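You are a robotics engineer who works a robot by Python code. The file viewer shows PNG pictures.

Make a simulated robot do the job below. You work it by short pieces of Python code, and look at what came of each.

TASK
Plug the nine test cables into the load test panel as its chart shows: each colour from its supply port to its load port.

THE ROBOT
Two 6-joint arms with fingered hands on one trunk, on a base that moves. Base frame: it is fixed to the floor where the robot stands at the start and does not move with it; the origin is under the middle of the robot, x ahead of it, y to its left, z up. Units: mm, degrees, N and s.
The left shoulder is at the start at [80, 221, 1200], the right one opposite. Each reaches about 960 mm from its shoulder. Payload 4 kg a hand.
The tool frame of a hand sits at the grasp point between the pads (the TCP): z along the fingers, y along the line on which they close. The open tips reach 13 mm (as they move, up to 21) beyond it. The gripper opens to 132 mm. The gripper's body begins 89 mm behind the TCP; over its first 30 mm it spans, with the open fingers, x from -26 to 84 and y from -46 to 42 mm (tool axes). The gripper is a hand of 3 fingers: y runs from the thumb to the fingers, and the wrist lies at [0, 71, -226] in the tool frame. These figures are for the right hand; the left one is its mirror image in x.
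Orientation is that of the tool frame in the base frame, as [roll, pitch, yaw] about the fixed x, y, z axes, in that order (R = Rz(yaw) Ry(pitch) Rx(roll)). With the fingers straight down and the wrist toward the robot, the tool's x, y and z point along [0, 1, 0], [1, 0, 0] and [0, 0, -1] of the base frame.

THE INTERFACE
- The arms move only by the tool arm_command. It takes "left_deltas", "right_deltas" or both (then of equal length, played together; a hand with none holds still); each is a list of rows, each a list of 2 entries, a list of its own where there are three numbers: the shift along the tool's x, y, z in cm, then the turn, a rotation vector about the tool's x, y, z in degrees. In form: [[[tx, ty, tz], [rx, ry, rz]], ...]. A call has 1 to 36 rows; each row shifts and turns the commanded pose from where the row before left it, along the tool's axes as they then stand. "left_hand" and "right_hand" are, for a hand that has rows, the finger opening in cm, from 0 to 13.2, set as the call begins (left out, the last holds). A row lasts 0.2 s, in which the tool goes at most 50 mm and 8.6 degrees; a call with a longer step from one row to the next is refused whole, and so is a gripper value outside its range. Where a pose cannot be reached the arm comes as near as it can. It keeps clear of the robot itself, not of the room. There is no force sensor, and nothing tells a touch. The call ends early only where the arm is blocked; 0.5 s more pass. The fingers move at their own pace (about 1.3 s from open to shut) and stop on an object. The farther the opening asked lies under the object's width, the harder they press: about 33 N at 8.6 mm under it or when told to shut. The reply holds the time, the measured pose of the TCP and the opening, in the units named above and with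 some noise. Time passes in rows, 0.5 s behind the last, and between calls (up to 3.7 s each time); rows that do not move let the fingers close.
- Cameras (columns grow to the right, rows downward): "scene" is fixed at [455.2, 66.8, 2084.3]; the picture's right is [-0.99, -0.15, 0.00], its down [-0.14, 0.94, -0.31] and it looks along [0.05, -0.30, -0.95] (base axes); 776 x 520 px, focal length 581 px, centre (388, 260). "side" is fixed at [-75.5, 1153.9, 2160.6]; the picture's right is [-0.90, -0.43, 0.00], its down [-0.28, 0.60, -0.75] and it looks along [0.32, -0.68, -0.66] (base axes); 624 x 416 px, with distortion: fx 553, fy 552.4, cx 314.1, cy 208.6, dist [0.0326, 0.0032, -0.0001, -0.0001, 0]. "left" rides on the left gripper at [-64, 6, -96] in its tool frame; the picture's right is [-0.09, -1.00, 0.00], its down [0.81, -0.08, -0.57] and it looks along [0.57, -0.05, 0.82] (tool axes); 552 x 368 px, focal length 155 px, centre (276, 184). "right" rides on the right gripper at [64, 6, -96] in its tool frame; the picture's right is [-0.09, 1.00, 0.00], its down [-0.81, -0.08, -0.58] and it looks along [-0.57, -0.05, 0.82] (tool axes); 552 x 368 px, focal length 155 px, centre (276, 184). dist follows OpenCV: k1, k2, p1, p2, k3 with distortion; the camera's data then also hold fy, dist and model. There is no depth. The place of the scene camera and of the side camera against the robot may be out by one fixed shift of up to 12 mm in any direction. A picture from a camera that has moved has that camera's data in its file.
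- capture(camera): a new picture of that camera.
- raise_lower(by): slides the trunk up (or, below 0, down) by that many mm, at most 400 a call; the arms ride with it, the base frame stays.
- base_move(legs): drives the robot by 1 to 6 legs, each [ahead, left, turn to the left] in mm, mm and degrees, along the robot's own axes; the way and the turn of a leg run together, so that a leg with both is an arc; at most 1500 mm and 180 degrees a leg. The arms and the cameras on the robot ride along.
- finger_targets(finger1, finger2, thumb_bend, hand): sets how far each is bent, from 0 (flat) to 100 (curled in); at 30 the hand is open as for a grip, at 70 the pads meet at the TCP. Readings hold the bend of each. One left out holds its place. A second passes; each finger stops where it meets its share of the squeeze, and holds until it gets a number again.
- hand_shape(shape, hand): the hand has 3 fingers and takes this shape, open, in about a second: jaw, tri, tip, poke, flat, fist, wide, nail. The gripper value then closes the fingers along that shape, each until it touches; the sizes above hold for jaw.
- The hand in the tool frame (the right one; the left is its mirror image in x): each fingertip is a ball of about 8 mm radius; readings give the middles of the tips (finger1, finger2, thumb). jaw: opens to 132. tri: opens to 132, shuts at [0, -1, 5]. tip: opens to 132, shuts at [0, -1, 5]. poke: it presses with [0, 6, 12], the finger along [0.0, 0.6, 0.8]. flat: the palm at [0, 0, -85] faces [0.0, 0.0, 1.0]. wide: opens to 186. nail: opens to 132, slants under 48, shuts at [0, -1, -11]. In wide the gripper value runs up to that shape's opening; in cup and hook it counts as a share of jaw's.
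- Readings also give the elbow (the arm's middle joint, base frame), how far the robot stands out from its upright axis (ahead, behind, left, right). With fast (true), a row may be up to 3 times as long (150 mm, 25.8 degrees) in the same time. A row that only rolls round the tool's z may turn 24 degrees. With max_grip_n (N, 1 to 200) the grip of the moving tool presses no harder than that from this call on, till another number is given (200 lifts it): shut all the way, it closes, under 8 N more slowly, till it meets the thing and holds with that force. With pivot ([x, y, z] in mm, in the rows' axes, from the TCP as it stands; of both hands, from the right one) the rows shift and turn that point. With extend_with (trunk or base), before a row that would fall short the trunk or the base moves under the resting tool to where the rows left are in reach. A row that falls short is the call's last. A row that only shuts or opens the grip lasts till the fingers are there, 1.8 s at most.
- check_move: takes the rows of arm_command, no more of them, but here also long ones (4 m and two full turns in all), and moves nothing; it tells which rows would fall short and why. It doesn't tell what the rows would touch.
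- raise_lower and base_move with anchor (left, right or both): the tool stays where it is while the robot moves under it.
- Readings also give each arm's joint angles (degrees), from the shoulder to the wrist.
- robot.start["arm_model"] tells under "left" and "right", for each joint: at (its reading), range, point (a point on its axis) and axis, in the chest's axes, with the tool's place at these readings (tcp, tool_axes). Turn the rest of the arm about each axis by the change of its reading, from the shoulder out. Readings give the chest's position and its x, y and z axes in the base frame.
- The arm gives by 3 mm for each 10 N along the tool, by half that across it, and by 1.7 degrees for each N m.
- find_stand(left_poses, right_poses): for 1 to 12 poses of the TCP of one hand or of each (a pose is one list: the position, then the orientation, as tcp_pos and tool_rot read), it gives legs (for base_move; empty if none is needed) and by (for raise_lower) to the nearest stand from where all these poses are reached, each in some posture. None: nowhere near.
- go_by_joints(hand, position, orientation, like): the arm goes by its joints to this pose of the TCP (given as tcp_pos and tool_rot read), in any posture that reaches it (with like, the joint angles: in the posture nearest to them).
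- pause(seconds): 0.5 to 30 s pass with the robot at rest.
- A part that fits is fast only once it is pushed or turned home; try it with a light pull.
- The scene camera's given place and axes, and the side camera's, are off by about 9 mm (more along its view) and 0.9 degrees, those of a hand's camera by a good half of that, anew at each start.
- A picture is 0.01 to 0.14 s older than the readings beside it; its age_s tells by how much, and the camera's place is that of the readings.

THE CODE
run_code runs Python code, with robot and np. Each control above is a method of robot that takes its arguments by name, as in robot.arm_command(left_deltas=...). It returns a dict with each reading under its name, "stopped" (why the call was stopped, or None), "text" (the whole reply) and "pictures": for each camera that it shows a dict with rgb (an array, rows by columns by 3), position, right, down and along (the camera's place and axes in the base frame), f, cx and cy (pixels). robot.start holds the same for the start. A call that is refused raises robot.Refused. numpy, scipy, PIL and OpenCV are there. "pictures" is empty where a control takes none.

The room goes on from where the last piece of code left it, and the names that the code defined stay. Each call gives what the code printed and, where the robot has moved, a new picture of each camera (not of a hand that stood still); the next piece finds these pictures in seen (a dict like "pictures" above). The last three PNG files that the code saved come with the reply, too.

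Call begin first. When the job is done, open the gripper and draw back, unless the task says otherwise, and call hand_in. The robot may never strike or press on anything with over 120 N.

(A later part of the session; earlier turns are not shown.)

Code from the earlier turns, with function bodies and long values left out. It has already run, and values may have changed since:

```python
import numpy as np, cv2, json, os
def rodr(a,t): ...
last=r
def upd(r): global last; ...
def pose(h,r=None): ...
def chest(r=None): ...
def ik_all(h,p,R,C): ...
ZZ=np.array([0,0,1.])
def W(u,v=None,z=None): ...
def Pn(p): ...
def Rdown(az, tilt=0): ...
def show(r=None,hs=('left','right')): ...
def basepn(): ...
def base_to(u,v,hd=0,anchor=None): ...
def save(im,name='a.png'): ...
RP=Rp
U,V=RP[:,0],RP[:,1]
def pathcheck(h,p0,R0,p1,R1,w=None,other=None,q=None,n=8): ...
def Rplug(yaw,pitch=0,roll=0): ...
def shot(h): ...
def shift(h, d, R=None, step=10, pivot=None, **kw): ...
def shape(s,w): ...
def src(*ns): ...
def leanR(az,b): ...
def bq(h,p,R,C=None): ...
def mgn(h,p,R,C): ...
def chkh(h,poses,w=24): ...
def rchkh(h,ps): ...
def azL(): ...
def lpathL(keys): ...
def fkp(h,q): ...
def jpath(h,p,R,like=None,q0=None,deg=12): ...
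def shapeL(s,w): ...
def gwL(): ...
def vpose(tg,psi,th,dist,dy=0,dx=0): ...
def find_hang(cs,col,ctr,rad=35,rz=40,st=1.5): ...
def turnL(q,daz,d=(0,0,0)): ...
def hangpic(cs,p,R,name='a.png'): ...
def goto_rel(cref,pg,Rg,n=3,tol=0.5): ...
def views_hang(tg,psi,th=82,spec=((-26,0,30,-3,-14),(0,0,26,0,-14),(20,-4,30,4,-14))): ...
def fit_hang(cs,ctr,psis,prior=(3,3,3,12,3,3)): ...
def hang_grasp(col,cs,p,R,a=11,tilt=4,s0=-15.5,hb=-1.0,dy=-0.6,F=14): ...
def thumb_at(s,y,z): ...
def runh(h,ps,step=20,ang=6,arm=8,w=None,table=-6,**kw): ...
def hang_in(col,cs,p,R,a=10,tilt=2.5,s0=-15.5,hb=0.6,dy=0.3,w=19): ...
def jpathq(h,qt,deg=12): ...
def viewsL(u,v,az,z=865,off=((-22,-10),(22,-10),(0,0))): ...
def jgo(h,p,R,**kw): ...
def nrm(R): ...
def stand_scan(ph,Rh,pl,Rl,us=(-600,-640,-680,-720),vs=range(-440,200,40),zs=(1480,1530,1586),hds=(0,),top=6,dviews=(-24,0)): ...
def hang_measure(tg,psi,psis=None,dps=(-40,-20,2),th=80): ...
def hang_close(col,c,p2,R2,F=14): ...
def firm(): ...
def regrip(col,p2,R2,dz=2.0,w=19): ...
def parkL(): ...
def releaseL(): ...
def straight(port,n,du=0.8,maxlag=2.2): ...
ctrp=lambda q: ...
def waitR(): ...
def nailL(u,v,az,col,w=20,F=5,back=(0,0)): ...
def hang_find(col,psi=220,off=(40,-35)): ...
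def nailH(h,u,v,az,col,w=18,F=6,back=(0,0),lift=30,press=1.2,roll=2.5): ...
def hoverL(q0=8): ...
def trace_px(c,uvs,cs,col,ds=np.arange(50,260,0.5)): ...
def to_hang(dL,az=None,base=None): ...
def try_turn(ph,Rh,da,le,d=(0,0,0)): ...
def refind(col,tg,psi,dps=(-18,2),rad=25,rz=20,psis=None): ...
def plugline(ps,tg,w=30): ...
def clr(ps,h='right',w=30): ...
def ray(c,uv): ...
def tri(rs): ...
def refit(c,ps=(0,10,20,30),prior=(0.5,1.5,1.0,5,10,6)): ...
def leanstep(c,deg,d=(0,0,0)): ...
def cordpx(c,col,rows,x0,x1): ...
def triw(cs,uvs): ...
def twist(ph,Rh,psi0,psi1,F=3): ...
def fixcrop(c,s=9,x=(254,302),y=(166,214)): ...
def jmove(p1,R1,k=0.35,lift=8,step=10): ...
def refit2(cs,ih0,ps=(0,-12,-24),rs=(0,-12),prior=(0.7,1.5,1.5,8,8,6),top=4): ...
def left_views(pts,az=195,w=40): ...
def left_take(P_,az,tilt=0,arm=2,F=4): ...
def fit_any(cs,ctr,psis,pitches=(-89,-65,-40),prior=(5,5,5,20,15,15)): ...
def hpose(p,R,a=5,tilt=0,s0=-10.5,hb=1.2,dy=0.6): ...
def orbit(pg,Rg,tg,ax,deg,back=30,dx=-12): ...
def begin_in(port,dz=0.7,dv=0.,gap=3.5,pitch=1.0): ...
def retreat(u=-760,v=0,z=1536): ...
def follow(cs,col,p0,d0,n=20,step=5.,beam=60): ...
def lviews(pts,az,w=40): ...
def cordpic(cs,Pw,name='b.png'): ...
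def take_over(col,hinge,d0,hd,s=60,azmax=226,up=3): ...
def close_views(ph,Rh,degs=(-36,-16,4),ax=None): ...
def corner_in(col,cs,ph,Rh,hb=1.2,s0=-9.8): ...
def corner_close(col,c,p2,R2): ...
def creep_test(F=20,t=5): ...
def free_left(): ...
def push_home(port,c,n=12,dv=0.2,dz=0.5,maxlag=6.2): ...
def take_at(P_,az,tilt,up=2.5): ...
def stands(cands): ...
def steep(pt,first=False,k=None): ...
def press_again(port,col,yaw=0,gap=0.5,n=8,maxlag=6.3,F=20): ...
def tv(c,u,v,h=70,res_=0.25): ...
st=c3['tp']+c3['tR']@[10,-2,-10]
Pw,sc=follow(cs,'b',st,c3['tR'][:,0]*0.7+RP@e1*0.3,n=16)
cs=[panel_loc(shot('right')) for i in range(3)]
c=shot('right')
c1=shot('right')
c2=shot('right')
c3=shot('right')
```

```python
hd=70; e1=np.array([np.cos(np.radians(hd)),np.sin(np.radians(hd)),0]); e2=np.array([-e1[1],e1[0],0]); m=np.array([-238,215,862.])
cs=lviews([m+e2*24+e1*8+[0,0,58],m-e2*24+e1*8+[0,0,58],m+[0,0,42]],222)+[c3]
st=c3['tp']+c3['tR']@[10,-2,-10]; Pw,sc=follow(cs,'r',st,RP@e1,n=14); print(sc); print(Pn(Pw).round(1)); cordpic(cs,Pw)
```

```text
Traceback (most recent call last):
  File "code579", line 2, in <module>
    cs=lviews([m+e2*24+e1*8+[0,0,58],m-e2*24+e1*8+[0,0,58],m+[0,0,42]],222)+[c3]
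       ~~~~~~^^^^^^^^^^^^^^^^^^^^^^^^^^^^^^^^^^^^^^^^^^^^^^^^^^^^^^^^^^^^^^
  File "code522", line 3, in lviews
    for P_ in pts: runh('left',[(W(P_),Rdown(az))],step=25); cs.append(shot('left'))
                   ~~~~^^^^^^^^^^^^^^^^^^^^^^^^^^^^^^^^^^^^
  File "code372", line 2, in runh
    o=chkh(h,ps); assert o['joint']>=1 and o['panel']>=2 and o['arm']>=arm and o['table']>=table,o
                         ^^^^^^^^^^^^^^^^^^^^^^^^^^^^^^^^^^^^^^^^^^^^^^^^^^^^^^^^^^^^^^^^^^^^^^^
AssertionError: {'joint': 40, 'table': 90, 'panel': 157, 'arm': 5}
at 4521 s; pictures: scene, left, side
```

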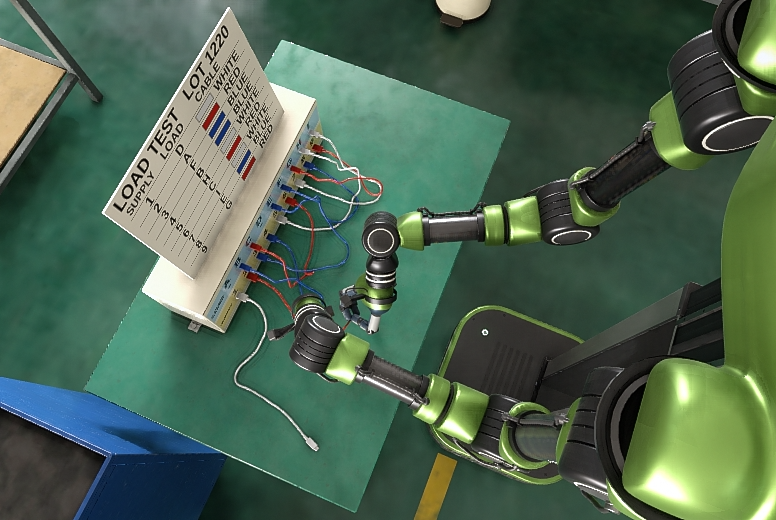

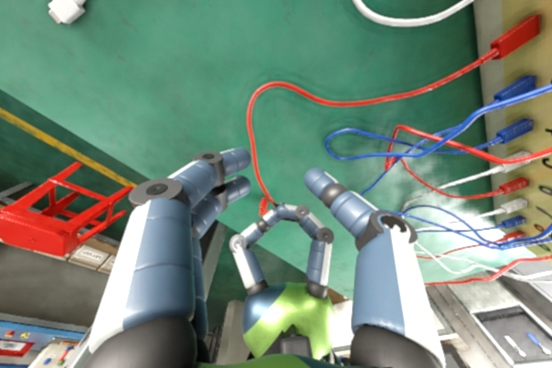

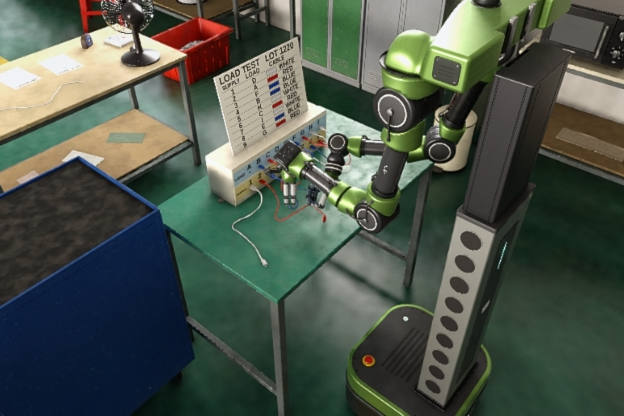

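```python
cs=[shot('left')]
for P_ in (m+e1*16+[0,0,42],m+e2*26+e1*14+[0,0,56]): runh('left',[(W(P_),Rdown(222))],step=25); cs.append(shot('left'))
cs+=[c3]
st=c3['tp']+c3['tR']@[10,-2,-10]; Pw,sc=follow(cs,'r',st,RP@e1,n=14); print(sc); print(Pn(Pw).round(1)); cordpic(cs,Pw)
for i in (6,7,8,9):
    for az,tl in ((226,0),(226,10),(232,10),(238,15)):
        RL=Rdown(az,tl); print(i,az,tl,mgn('left',Pw[i],RL,chest())[0],chkh('left',[(Pw[i]-RL[:,2]*25,RL),(Pw[i]-RL[:,2]*2.5,RL)]))
```

```text
-0.44126707288787076
[[-254.7  164.4  879.2]
 [-254.5  168.   878.8]
 [-254.2  172.7  878.3]
 [-253.5  177.7  877.9]
 [-252.6  182.6  877.4]
 [-251.6  187.4  876.7]
 [-250.4  192.1  875.5]
 [-249.2  196.5  873.8]
 [-247.9  200.9  871.6]
 [-246.5  205.   869.2]
 [-244.9  208.9  866.7]
 [-242.9  212.6  863.9]
 [-240.8  216.2  861.1]
 [-238.6  219.5  858.4]
 [-236.9  221.9  856.4]]
6 226 0 35 {'joint': 33, 'table': 64, 'panel': 186, 'arm': -24}
6 226 10 36 {'joint': 34, 'table': 62, 'panel': 172, 'arm': -5}
6 232 10 30 {'joint': 29, 'table': 62, 'panel': 179, 'arm': -3}
6 238 15 25 {'joint': 24, 'table': 61, 'panel': 182, 'arm': 5}
7 226 0 36 {'joint': 34, 'table': 62, 'panel': 184, 'arm': -19}
7 226 10 37 {'joint': 35, 'table': 60, 'panel': 170, 'arm': -1}
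7 232 10 31 {'joint': 29, 'table': 60, 'panel': 178, 'arm': 1}
7 238 15 26 {'joint': 24, 'table': 59, 'panel': 180, 'arm': 9}
8 226 0 37 {'joint': 35, 'table': 60, 'panel': 183, 'arm': -15}
8 226 10 38 {'joint': 36, 'table': 58, 'panel': 169, 'arm': 4}
8 232 10 32 {'joint': 30, 'table': 58, 'panel': 176, 'arm': 6}
8 238 15 27 {'joint': 25, 'table': 57, 'panel': 179, 'arm': 13}
9 226 0 38 {'joint': 36, 'table': 58, 'panel': 182, 'arm': -10}
9 226 10 39 {'joint': 37, 'table': 56, 'panel': 167, 'arm': 9}
9 232 10 33 {'joint': 31, 'table': 56, 'panel': 175, 'arm': 11}
9 238 15 28 {'joint': 26, 'table': 55, 'panel': 178, 'arm': 18}
at 4523 s; pictures: scene, left, side, b.png
```

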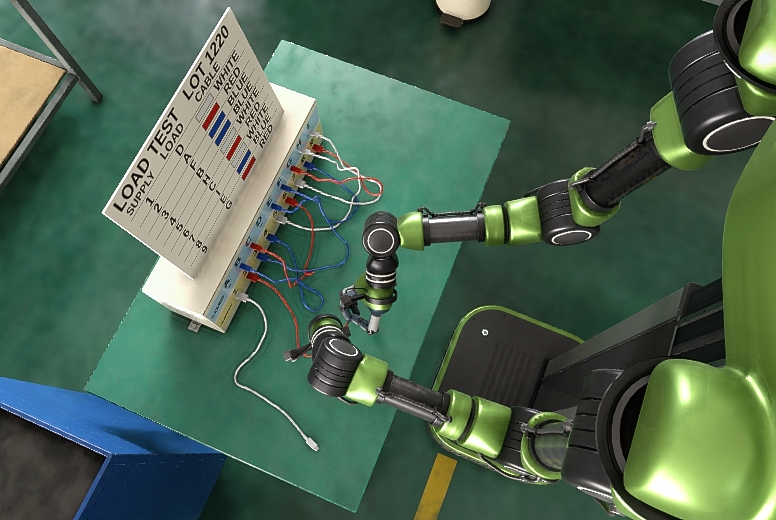

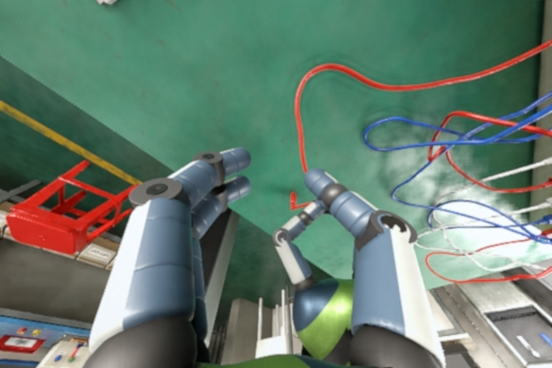

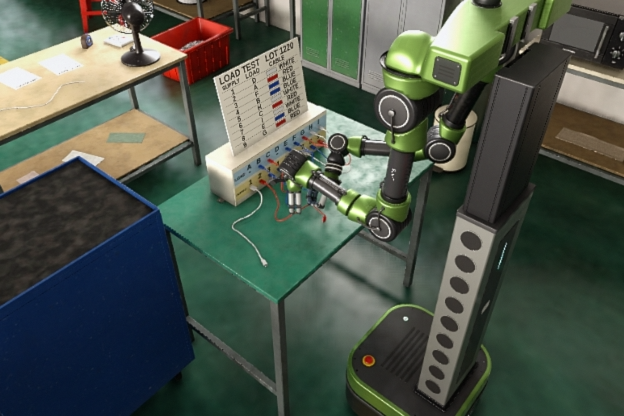

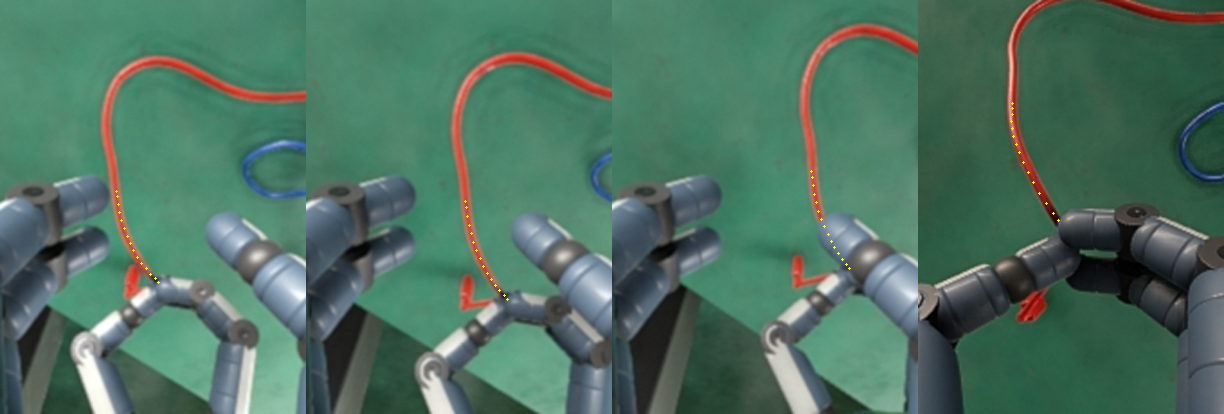

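```python
RL=Rdown(243,18); print(mgn('left',Pw[7],RL,chest())[0],chkh('left',[(Pw[7]-RL[:,2]*25,RL),(Pw[7]-RL[:,2]*2.5,RL)]))
runh('left',[(Pw[7]-RL[:,2]*48,RL)],step=15,arm=2)
take_at(Pn(Pw[7]),243,18); show()
```

```text
22 {'joint': 20, 'table': 59, 'panel': 185, 'arm': 11}
t 4531.1 stopped None base [73.0, -164.0, -14.9] chest [76.2, -164.5, 1491.3]
  left panel [-250.41  196.58  875.7 ] rot [-180.0, -18.2, -131.6] w 0.0 q [2.5, -1.2, 0.0, 93.7, 34.9, -65.3, 150.5]
  right panel [-268.63  141.49  894.4 ] rot [179.5, -32.0, 39.4] w 35.1 q [-24.5, 4.5, 0.0, 86.7, 49.0, -88.7, 48.2]
at 4531 s; pictures: scene, right, left, side, a.png
```

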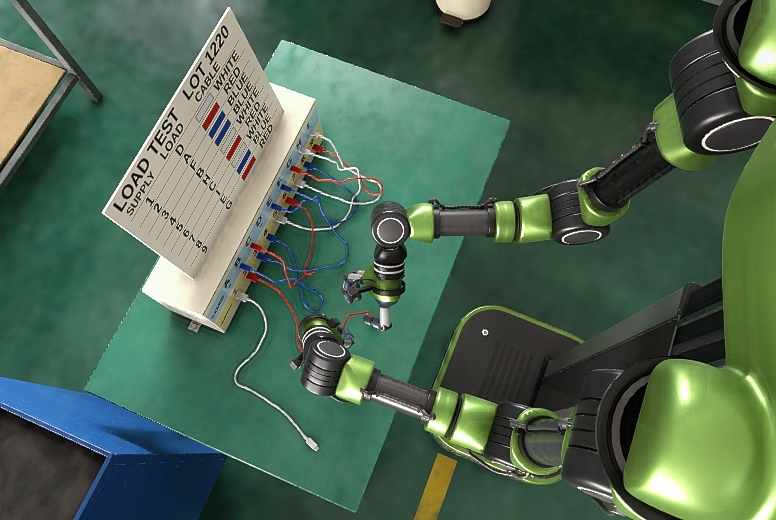

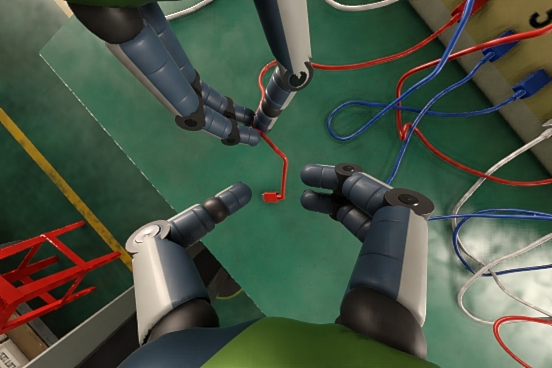

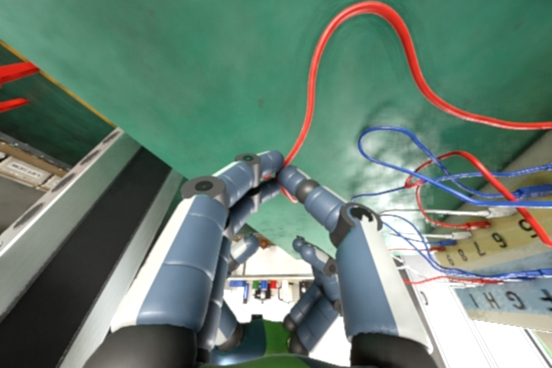

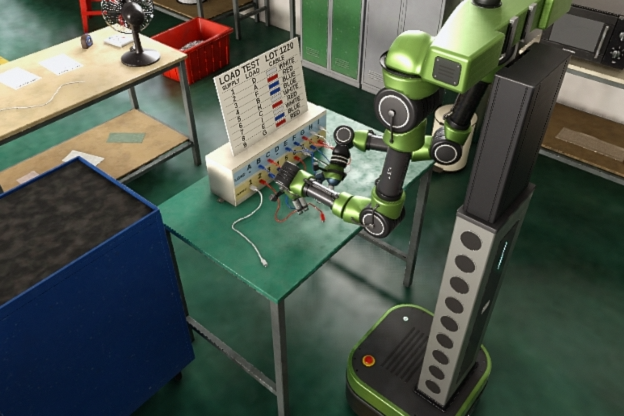

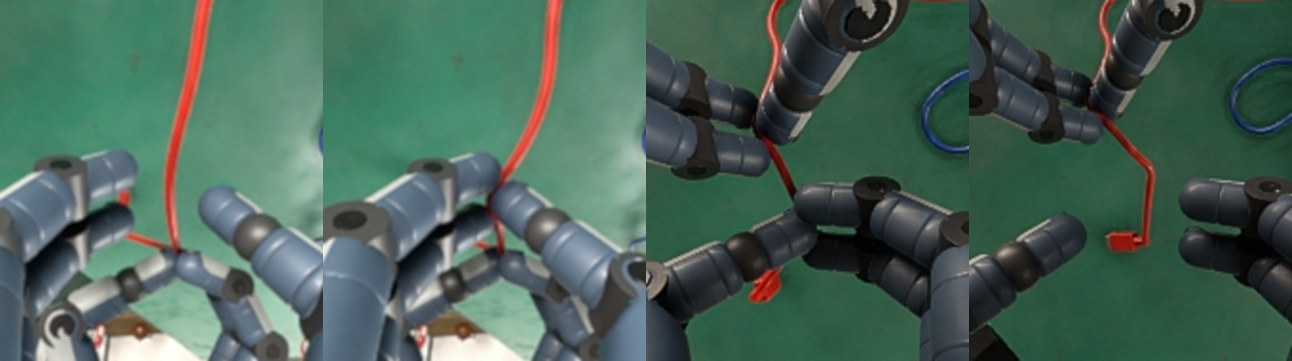

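```python
pr,Rr=pose('right'); runh('right',[(pr+W(0,0,0)*0+RP@[-20,-75,25],Rr)],step=20,arm=2); shape('jaw',30)
runh('left',[(W(-246,200,950),Rdown(226,8))],step=10,ang=4); upd(robot.pause(seconds=1.5))
ca=shot('right'); runh('right',[(W(-300,40,905),Rdown(60,40))],step=20); cb=shot('right'); show()
save(np.hstack([ca['rgb'],cb['rgb']]),'a.png')
```

```text
t 4540.9 stopped None base [73.0, -164.1, -14.9] chest [76.0, -164.9, 1491.4]
  left panel [-246.64  199.54  949.6 ] rot [179.8, -7.6, -149.0] w 0.0 q [-0.8, 0.5, 0.0, 105.7, 31.2, -80.3, 141.5]
  right panel [-301.13   38.67  905.1 ] rot [-179.8, -40.1, 45.3] w 30.0 q [-7.1, -4.8, 0.0, 95.3, 53.1, -103.1, 28.3]
at 4541 s; pictures: scene, right, left, side, a.png
```

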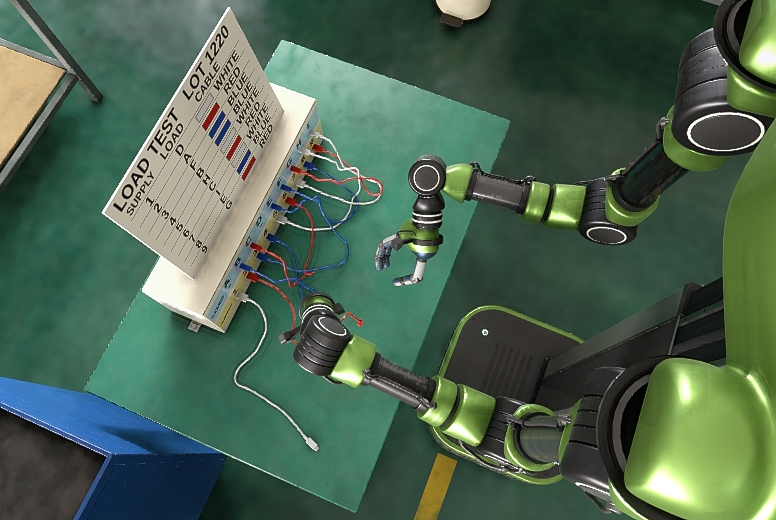

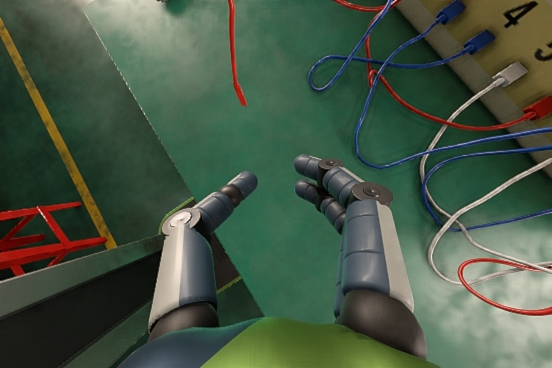

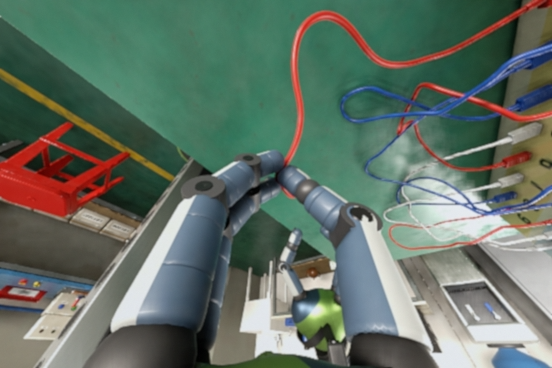

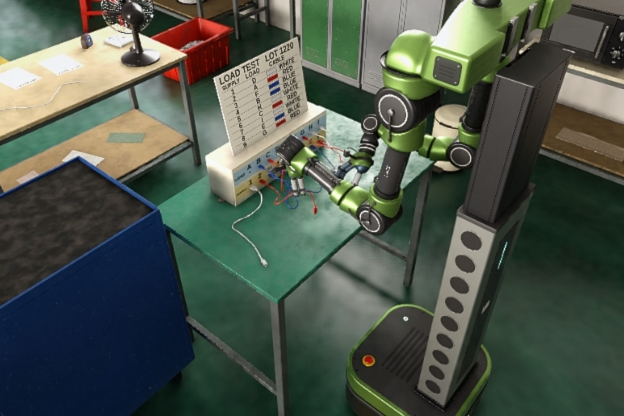

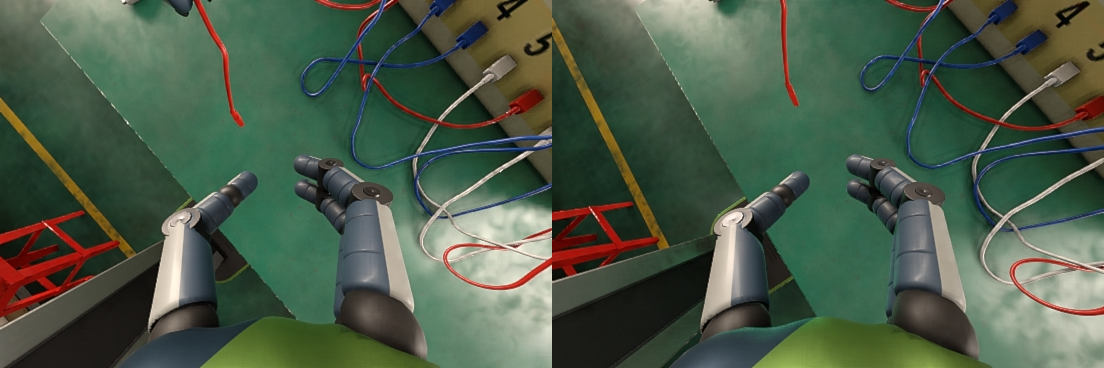

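```python
runh('right',[(W(-355,75,895),Rdown(35,45))],step=20); cc=shot('right')
runh('right',[(W(-300,70,880),Rdown(60,50))],step=20); cd=shot('right')
cs=[ca,cb,cc,cd]; ctr,s=find_hang(cs,'r',W(-280,135,885),rad=45,rz=45); print(Pn(ctr),s)
ph,Rh=fit_any(cs,ctr,(120,150,180),pitches=(-89,-65)); hangpic(cs,ph,Rh,'b.png')
```

```text
[-277.   154.5  856.5] 0.631678050496344
0.634 [-277.   155.6  841.8] axis [ 0.    0.03 -1.  ] normal [-0.96  0.26  0.  ] 165
0.637 [-277.1  155.5  842.2] axis [ 0.    0.03 -1.  ] normal [-0.96  0.27  0.01] 164
0.653 [-277.2  155.4  842.2] axis [-0.    0.02 -1.  ] normal [-0.97  0.26  0.01] 165
at 4544 s; pictures: scene, right, side, b.png
```

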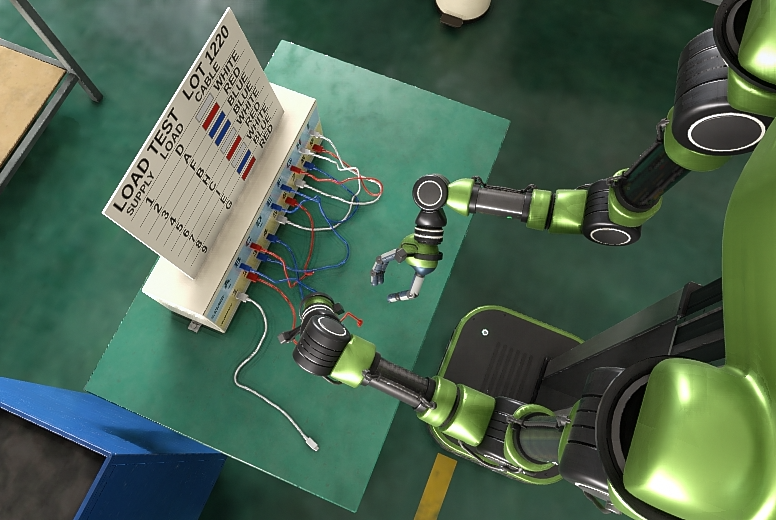

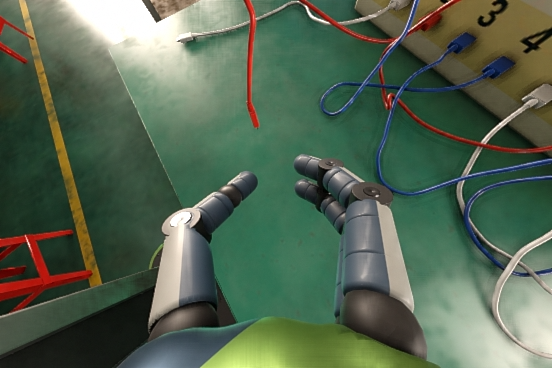

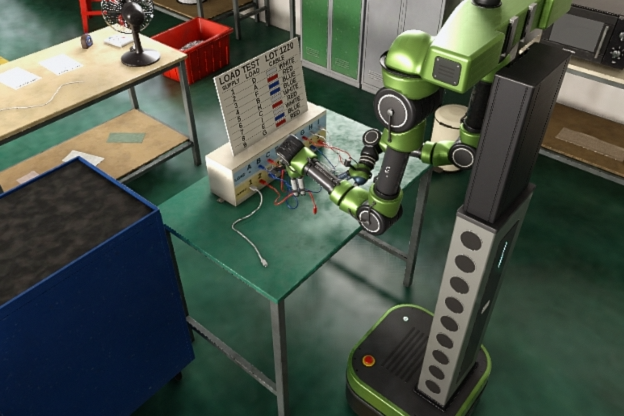

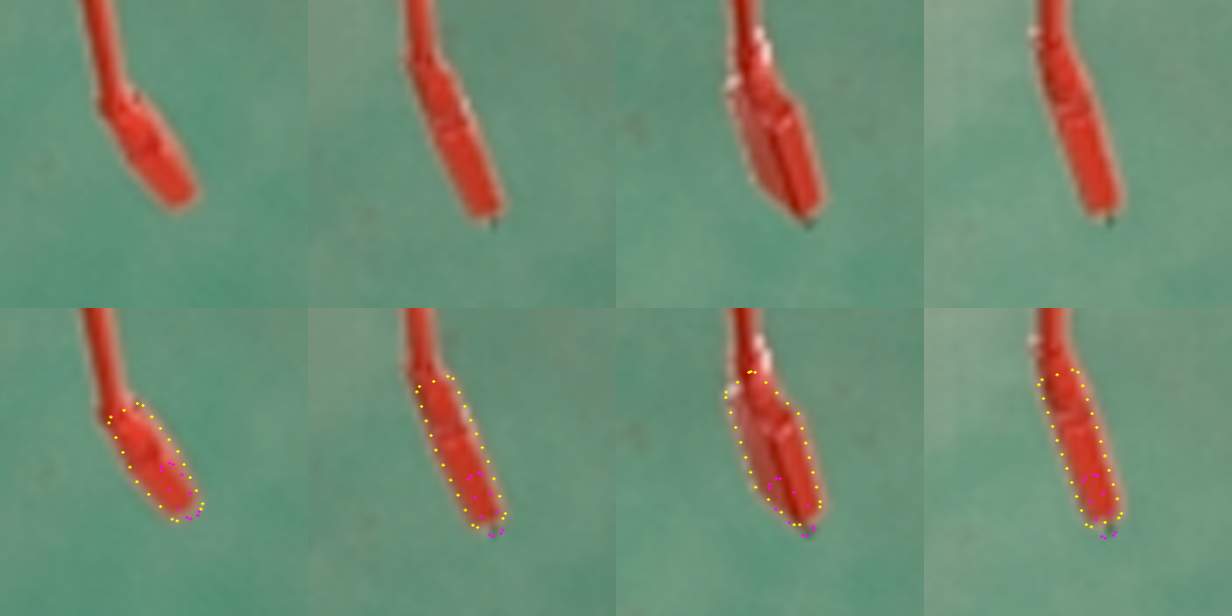

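```python
runh('right',[(W(-330,40,900),Rdown(55,45))],step=20)
ps=[(W(-246+14*s,200+15*s,950+20*s),Rdown(226-108*s,8)) for s in np.arange(1,9)/8]; print(chkh('left',ps),rchkh('left',ps)[:40],mgn('left',*ps[-1],chest()))
```

```text
{'joint': -23, 'table': 135, 'panel': 142, 'arm': 140} left hand would fall short: row 5, 6, 7, (-23, array([  -6.13,   20.06,    0.  ,   83.06,   24.58, -138.43,   50.71]))
at 4545 s; pictures: scene, right, side
```

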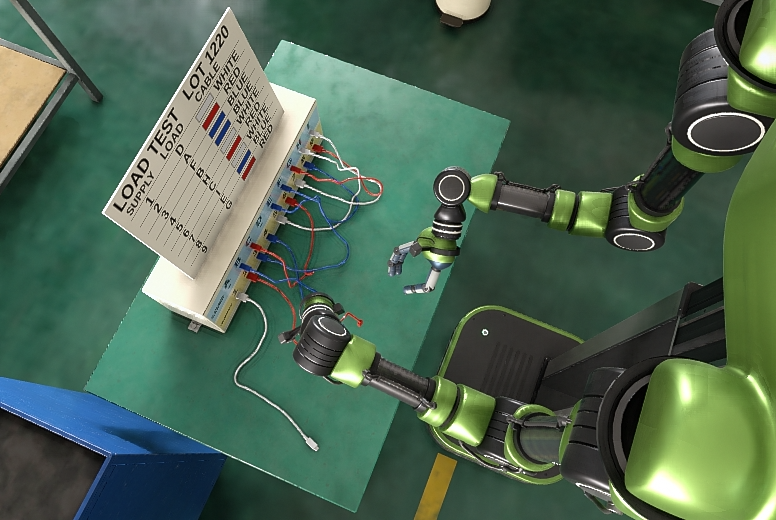

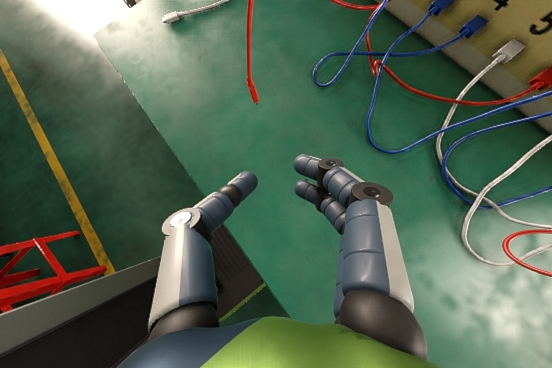

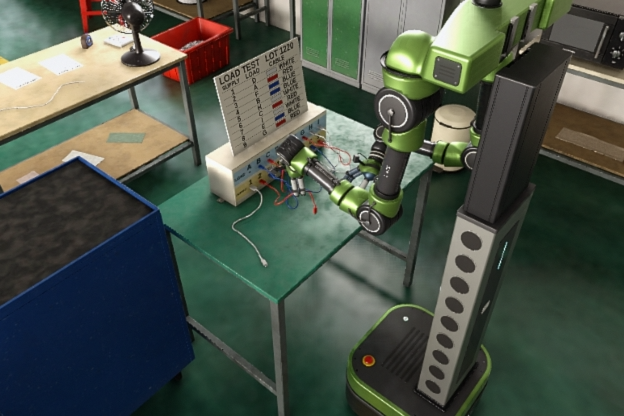

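```python
print(RANGE if 'RANGE' in globals() else '')
for psi,azl in ((235,116),(250,131)):
  Rh_=Rplug(psi,-89.5); ph_=W(-268,250,862); pg,Rg=hpose(ph_,Rh_,a=3,s0=-9.8); tg=ph_-Rh_@[12,0,0]
  for b in (10,25):
    pl,Rl=W(-232,215,965),leanR(azl,b); print('psi',psi,'lean',b); stands([(-740,200,1490),(-740,200,1536),(-740,160,1536),(-740,200,1580)])
```

```text
psi 235 lean 10
-740 200 1490 [(28, [-7, 5, 0, 48, 90, -87, -39]), (25, [-3, 4, 0, 47, 87, -90, -42]), (-7, [-21, 17, 0, 89, 30, -122, 58])]
-740 200 1536 [(-99, None), (-99, None), (0, [-21, 16, 0, 82, 28, -115, 54])]
-740 160 1536 [(-99, None), (-99, None), (-3, [-17, 14, 0, 85, 27, -118, 50])]
-740 200 1580 [(-99, None), (-99, None), (7, [-21, 16, 0, 74, 26, -108, 50])]
psi 235 lean 25
-740 200 1490 [(28, [-7, 5, 0, 48, 90, -87, -39]), (25, [-3, 4, 0, 47, 87, -90, -42]), (4, [-24, 8, 0, 100, 21, -111, 53])]
-740 200 1536 [(-99, None), (-99, None), (11, [-24, 7, 0, 93, 21, -104, 51])]
-740 160 1536 [(-99, None), (-99, None), (9, [-19, 5, 0, 96, 20, -106, 46])]
-740 200 1580 [(-99, None), (-99, None), (18, [-24, 7, 0, 86, 20, -97, 48])]
psi 250 lean 10
-740 200 1490 [(16, [-5, 20, 0, 25, 77, -99, -48]), (-99, None), (1, [-20, 15, 0, 92, 34, -114, 71])]
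-740 200 1536 [(-99, None), (-99, None), (7, [-20, 14, 0, 85, 33, -108, 66])]
-740 160 1536 [(-99, None), (-99, None), (4, [-15, 12, 0, 87, 32, -111, 62])]
-740 200 1580 [(-99, None), (-99, None), (13, [-20, 14, 0, 77, 32, -102, 62])]
psi 250 lean 25
-740 200 1490 [(16, [-5, 20, 0, 25, 77, -99, -48]), (-99, None), (12, [-23, 6, 0, 102, 27, -103, 65])]
-740 200 1536 [(-99, None), (-99, None), (19, [-23, 5, 0, 95, 26, -96, 62])]
-740 160 1536 [(-99, None), (-99, None), (16, [-17, 3, 0, 98, 26, -99, 57])]
-740 200 1580 [(-99, None), (-99, None), (25, [-23, 5, 0, 88, 26, -90, 59])]
at 4545 s; pictures: none, as the robot has not moved
```

```python
psi,azl=240,122
Rh_=Rplug(psi,-89.5); ph_=W(-275,240,870); pg,Rg=hpose(ph_,Rh_,a=3,s0=-9.8); tg=ph_-Rh_@[12,0,0]
for b in (25,32):
    pl,Rl=W(-245,205,975),leanR(azl,b); stands([(-725,190,1490),(-725,190,1515),(-725,220,1515),(-725,160,1500),(-740,220,1500)])
```

```text
-725 190 1490 [(23, [-6, 3, 0, 52, 86, -92, -37]), (20, [-2, 2, 0, 50, 83, -95, -40]), (5, [-25, 4, 0, 107, 24, -110, 61])]
-725 190 1515 [(24, [-6, 8, 0, 40, 86, -91, -44]), (21, [-2, 7, 0, 37, 83, -94, -47]), (9, [-25, 3, 0, 103, 23, -106, 59])]
-725 220 1515 [(20, [-1, 8, 0, 40, 82, -95, -45]), (17, [4, 8, 0, 37, 78, -98, -48]), (11, [-29, 5, 0, 101, 23, -104, 62])]
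-725 160 1500 [(28, [-12, 6, 0, 46, 89, -87, -40]), (25, [-7, 4, 0, 45, 87, -90, -42]), (5, [-21, 2, 0, 107, 24, -110, 57])]
-740 220 1500 [(19, [-1, 7, 0, 44, 83, -96, -41]), (16, [4, 7, 0, 42, 79, -99, -44]), (9, [-28, 8, 0, 100, 23, -106, 62])]
-725 190 1490 [(23, [-6, 3, 0, 52, 86, -92, -37]), (20, [-2, 2, 0, 50, 83, -95, -40]), (12, [-27, 0, 0, 110, 20, -103, 59])]
-725 190 1515 [(24, [-6, 8, 0, 40, 86, -91, -44]), (21, [-2, 7, 0, 37, 83, -94, -47]), (16, [-27, -1, 0, 107, 20, -99, 57])]
-725 220 1515 [(20, [-1, 8, 0, 40, 82, -95, -45]), (17, [4, 8, 0, 37, 78, -98, -48]), (17, [-31, 1, 0, 104, 19, -98, 61])]
-725 160 1500 [(28, [-12, 6, 0, 46, 89, -87, -40]), (25, [-7, 4, 0, 45, 87, -90, -42]), (12, [-23, -2, 0, 111, 20, -103, 54])]
-740 220 1500 [(19, [-1, 7, 0, 44, 83, -96, -41]), (16, [4, 7, 0, 42, 79, -99, -44]), (15, [-30, 4, 0, 104, 19, -100, 61])]
at 4545 s; pictures: none, as the robot has not moved
```

```python
runh('right',[(W(-330,70,915),Rdown(55,35))],step=20)
upd(robot.raise_lower(by=14.,anchor='both')); base_to(-725,188,anchor='both'); show(); print(basepn())
p0,R0=pose('left')
ps=[(W(-246+1*s,200+5*s,950+25*s),rodr(V,-np.radians(28*min(1,1.3*s)))@Rdown(226-104*s,8*(1-s))) for s in np.arange(1,9)/8]; o=chkh('left',ps); t_=rchkh('left',ps); print(o,t_[:40],mgn('left',*ps[-1],chest()))
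if o['joint']>3 and 'every' in t_:
    runh('left',ps,step=8,ang=4); upd(robot.pause(seconds=1.5)); ca=shot('right')
```

```text
t 4550.5 stopped None base [120.2, -40.8, -15.2] chest [121.0, -43.3, 1502.3]
  left panel [-246.69  199.74  949.4 ] rot [179.8, -7.5, -149.0] w 0.0 q [-20.2, 2.0, 0.0, 102.1, 21.8, -69.9, 157.8]
  right panel [-329.69   70.43  913.8 ] rot [179.9, -35.1, 40.5] w 30.0 q [7.6, -12.3, 0.0, 104.1, 47.9, -113.1, 24.9]
(array([-723.97,  189.3 ]), np.float64(-0.39073634504051036))
{'joint': 10, 'table': 135, 'panel': 184, 'arm': 76} every row is in reach
left fingertips at (10, array([ -25.08,    1.45,    0.  ,  107.12,   21.99, -105.29,   58.77]))
at 4559 s; pictures: scene, right, left, side
```

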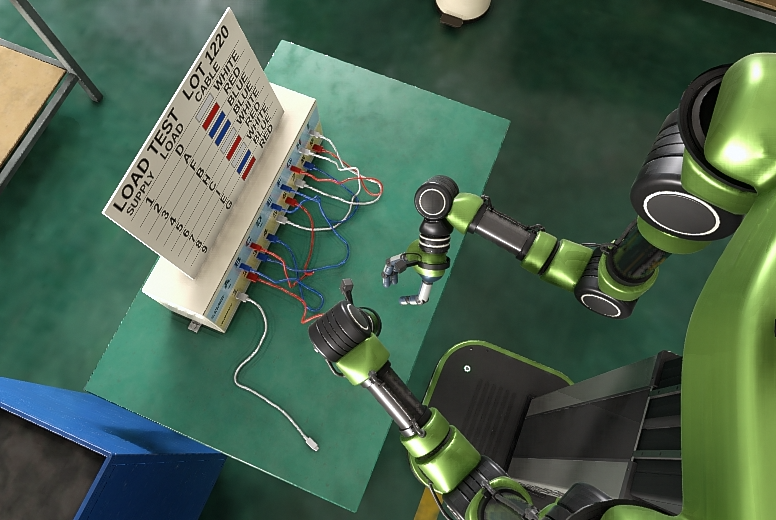

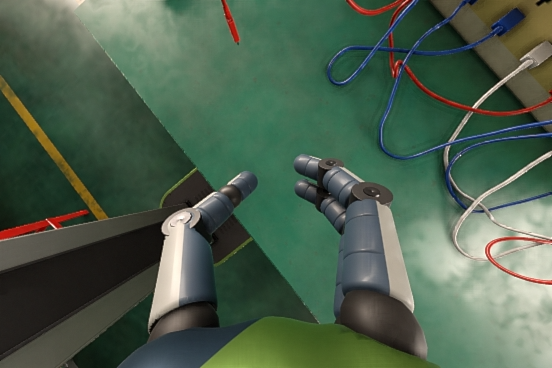

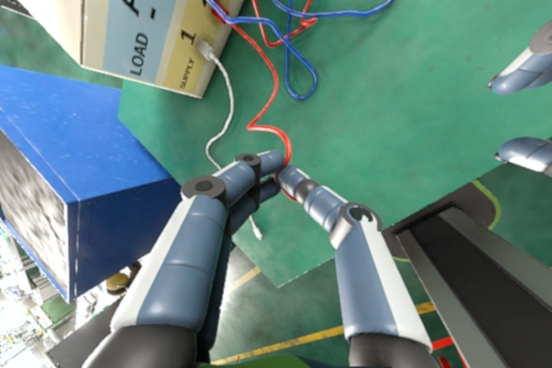

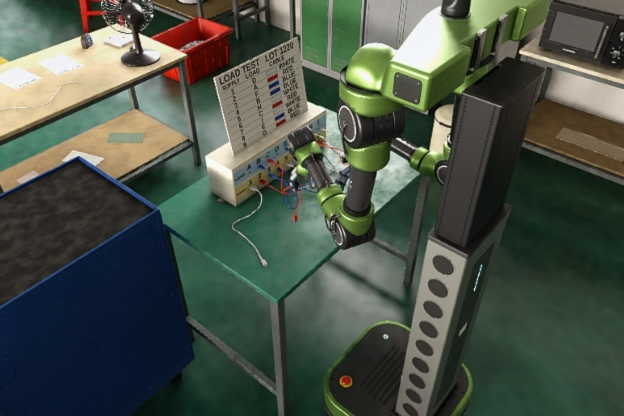

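```python
cs=[ca]
for P_,az,tl in (((-305,130,880),62,55),((-345,165,880),35,58)):
    runh('right',[(W(P_),Rdown(az,tl))],step=20); cs.append(shot('right'))
ctr,s=find_hang(cs,'r',W(-255,232,875),rad=45,rz=45); print(Pn(ctr),s)
ph,Rh=fit_any(cs,ctr,(150,195,240,285),pitches=(-89,)); hangpic(cs,ph,Rh,'b.png')
```

```text
[-258.   242.5  863. ] 0.6737440853914927
0.658 [-258.5  241.6  851.9] axis [ 0.    0.02 -1.  ] normal [-0.95  0.32  0.01] 161
0.663 [-258.5  241.6  852. ] axis [ 0.    0.02 -1.  ] normal [-0.95  0.32  0.01] 161
0.986 [-257.4  242.3  851.2] axis [ 0.05  0.04 -1.  ] normal [-0.87 -0.48 -0.06] 209
at 4562 s; pictures: scene, right, side, b.png
```

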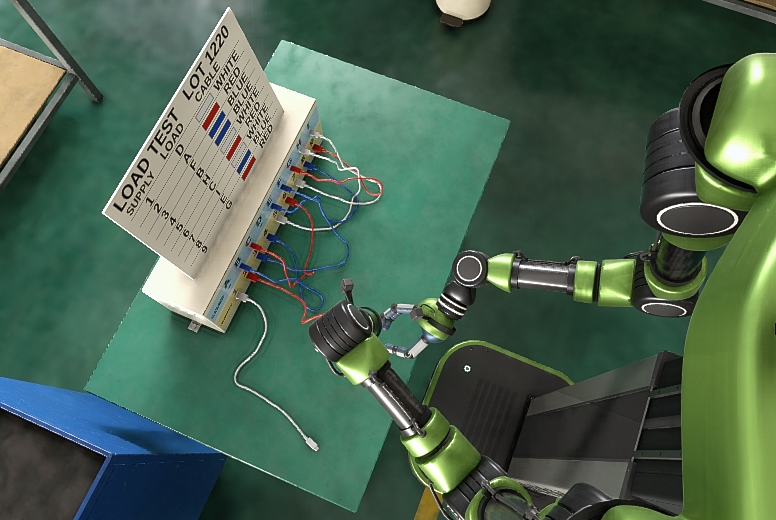

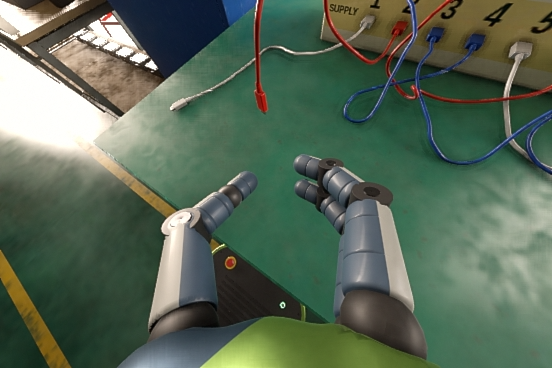

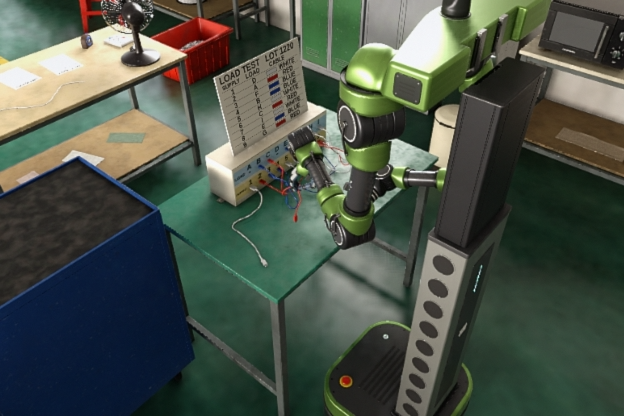

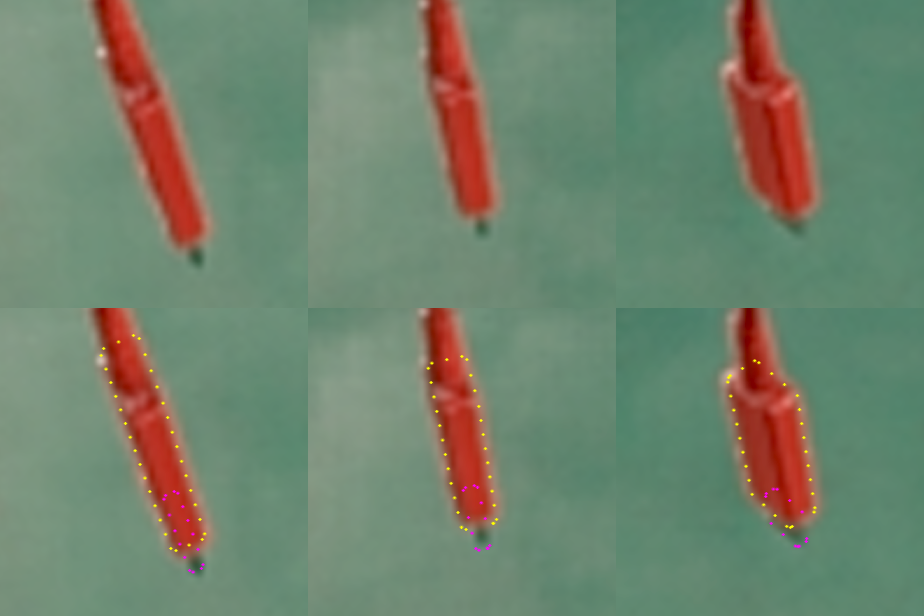

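```python
pl,Rl=pose('left'); tg=ph-Rh@[12,0,0]
for psi in (161,175,190,205,220,235):
    Rh_=Rplug(psi,-89.5); pg,Rg=hpose(ph,Rh_,a=3,s0=-9.8); print(psi,[(round(m_),q.round().astype(int).tolist()) for m_,q in ik_all('right',pg,Rg,chest())][:3], pathcheck('right',pg,Rg,pg,Rg,q=None,w=24,n=1)[0] if 0 else '')
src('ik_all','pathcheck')
```

```text
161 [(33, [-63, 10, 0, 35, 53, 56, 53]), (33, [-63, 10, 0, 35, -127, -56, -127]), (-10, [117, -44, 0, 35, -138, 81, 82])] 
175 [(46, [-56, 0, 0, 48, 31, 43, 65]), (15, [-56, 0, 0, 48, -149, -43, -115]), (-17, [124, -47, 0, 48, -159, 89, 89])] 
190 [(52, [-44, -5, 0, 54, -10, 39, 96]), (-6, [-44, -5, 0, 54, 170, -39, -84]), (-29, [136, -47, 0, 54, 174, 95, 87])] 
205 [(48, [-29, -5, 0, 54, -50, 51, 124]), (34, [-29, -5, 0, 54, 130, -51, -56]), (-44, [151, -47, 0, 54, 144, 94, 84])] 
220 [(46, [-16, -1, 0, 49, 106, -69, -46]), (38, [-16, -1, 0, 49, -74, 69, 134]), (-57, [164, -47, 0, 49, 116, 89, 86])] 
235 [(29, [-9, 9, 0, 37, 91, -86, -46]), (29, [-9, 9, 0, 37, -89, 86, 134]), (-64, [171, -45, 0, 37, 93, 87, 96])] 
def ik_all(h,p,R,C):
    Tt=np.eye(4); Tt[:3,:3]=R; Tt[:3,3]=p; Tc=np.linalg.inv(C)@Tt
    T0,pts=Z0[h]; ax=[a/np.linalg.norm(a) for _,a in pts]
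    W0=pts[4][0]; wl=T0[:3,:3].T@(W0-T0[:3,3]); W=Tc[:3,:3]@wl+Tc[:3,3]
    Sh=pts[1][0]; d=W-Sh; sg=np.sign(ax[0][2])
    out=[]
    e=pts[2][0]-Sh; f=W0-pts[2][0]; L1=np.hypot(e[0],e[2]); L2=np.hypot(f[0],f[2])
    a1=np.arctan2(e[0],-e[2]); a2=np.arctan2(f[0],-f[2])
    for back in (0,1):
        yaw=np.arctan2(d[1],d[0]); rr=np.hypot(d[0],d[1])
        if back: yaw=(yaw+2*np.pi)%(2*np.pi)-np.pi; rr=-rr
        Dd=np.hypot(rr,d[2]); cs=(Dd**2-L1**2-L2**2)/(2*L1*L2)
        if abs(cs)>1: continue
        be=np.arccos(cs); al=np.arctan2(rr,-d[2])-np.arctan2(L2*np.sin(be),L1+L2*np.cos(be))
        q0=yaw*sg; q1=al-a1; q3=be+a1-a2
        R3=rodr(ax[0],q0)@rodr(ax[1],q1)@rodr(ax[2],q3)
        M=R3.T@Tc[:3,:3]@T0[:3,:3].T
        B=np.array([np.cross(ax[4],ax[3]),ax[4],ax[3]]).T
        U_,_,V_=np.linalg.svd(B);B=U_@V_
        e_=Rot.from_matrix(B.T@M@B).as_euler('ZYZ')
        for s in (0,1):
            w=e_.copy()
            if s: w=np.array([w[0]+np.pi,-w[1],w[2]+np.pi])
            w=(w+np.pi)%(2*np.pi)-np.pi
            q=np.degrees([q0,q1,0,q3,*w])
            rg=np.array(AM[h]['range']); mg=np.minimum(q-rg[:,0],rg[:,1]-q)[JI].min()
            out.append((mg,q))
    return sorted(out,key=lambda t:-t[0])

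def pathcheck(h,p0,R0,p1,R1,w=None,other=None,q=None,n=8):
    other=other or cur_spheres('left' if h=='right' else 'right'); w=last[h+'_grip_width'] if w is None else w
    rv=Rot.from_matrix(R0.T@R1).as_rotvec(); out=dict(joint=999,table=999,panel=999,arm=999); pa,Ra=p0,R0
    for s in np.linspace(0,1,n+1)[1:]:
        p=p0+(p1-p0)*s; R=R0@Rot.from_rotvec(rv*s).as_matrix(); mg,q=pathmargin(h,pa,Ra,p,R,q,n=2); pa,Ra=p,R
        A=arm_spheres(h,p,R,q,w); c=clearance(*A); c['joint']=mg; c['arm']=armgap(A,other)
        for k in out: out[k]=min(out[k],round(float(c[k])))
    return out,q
at 4562 s; pictures: none, as the robot has not moved
```

```python
import types
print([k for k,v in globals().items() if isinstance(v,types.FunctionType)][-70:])
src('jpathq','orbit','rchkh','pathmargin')
show()
```

```text
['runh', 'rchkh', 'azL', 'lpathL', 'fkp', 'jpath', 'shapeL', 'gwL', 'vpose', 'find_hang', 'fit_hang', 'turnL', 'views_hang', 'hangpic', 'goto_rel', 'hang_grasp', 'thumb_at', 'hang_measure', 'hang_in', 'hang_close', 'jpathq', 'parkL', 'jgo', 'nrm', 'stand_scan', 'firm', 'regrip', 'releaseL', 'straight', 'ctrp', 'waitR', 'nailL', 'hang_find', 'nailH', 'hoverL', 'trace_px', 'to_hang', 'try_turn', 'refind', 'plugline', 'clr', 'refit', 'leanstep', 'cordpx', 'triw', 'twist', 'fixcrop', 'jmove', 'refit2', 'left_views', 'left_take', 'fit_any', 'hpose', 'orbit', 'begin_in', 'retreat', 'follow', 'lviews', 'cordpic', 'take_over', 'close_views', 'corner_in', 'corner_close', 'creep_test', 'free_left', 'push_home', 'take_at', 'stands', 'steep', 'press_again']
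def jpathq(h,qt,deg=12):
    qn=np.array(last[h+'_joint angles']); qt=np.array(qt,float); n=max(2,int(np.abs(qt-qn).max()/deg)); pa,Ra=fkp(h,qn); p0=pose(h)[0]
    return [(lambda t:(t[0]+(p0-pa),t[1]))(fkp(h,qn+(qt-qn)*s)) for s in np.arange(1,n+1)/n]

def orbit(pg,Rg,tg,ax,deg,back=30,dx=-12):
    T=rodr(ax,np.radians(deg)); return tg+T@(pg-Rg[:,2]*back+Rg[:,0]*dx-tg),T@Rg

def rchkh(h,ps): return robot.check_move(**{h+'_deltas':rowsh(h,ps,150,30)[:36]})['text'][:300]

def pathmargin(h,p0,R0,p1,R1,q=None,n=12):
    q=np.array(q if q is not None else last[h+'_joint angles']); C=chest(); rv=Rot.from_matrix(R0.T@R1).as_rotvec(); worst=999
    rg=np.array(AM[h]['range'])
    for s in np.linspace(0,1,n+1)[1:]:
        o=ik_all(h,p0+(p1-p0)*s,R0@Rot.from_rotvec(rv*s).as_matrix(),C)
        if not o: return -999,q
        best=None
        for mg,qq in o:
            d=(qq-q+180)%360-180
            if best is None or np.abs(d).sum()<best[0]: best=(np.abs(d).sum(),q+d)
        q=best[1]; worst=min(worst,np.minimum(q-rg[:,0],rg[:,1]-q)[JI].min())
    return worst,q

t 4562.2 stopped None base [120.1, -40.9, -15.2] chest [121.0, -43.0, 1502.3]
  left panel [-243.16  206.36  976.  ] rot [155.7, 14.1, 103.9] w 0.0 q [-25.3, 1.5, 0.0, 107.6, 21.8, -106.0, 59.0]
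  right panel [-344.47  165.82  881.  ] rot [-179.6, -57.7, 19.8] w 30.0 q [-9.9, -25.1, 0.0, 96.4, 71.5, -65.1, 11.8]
at 4562 s; pictures: none, as the robot has not moved
```

```python
def jpathF(h,p,R,sign=1,deg=12):
    qn=np.array(last[h+'_joint angles']); o=[q for m_,q in ik_all(h,p,R,chest()) if m_>0.5 and q[5]*sign>0 and abs(q[0])<107]; assert o,'no ik'
    qt=min(o,key=lambda q:np.abs(q-qn).sum()); return jpath2(h,p,R,qt,deg)
def jpath2(h,p,R,qt,deg=12):
    qn=np.array(last[h+'_joint angles']); n=max(2,int(np.abs(qt-qn).max()/deg)); pa,Ra=fkp(h,qn); pb,Rb=fkp(h,qt); p0,R0=pose(h); ps=[]
    for s in np.arange(1,n+1)/n:
        pp,RR=fkp(h,qn+(qt-qn)*s); ps.append((pp+(p0-pa)*(1-s)+(p-pb)*s,RR) if s<1 else (p,R))
    return ps,qt
pg,Rg=hpose(ph,Rh,a=3,s0=-9.8)
for d in (-20,0,18,36):
    e_=orbit(pg,Rg,tg,ZZ,d); print(d,[(round(m_),q.round().astype(int).tolist()) for m_,q in ik_all('right',*e_,chest())][:1])
e_=orbit(pg,Rg,tg,ZZ,36,back=50); ps,qt=jpathF('right',*e_); print(qt.round(),chkh('right',ps),rchkh('right',ps)[:200]); print(np.array([Pn(p) for p,R in ps]).round())
ps2=[orbit(pg,Rg,tg,ZZ,d) for d in (55,36,18,0)]+[(pg,Rg)]
print(chkh('right',ps+ps2[1:]),rchkh('right',ps+ps2[1:]))
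```

```text
-20 []
0 [(23, [-68, 14, 0, 25, 55, 63, 58])]
18 [(45, [-59, -2, 0, 47, 27, 46, 70])]
36 [(51, [-39, -8, 0, 53, -26, 46, 107])]
[-42. -10.   0.  56. -23.  45. 105.] {'joint': -24, 'table': -16, 'panel': 246, 'arm': 64} every row is in reach
right fingertips at the last pose, as now bent (base frame): [[533.0, -134.0, 868.0], [533.0, -135.0, 844.0], [530.0, -87.0, 854.0]]
[[-332.  133.  826.]
 [-319.   99.  792.]
 [-303.   73.  778.]
 [-286.   60.  780.]
 [-271.   63.  792.]
 [-262.   85.  810.]
 [-263.  122.  829.]
 [-279.  171.  845.]
 [-312.  225.  856.]]
{'joint': -71, 'table': -16, 'panel': 243, 'arm': 64} every row is in reach
right fingertips at the last pose, as now bent (base frame): [[570.0, -127.0, 880.0], [569.0, -128.0, 856.0], [595.0, -88.0, 866.0]]
at 4562 s; pictures: scene, side
```

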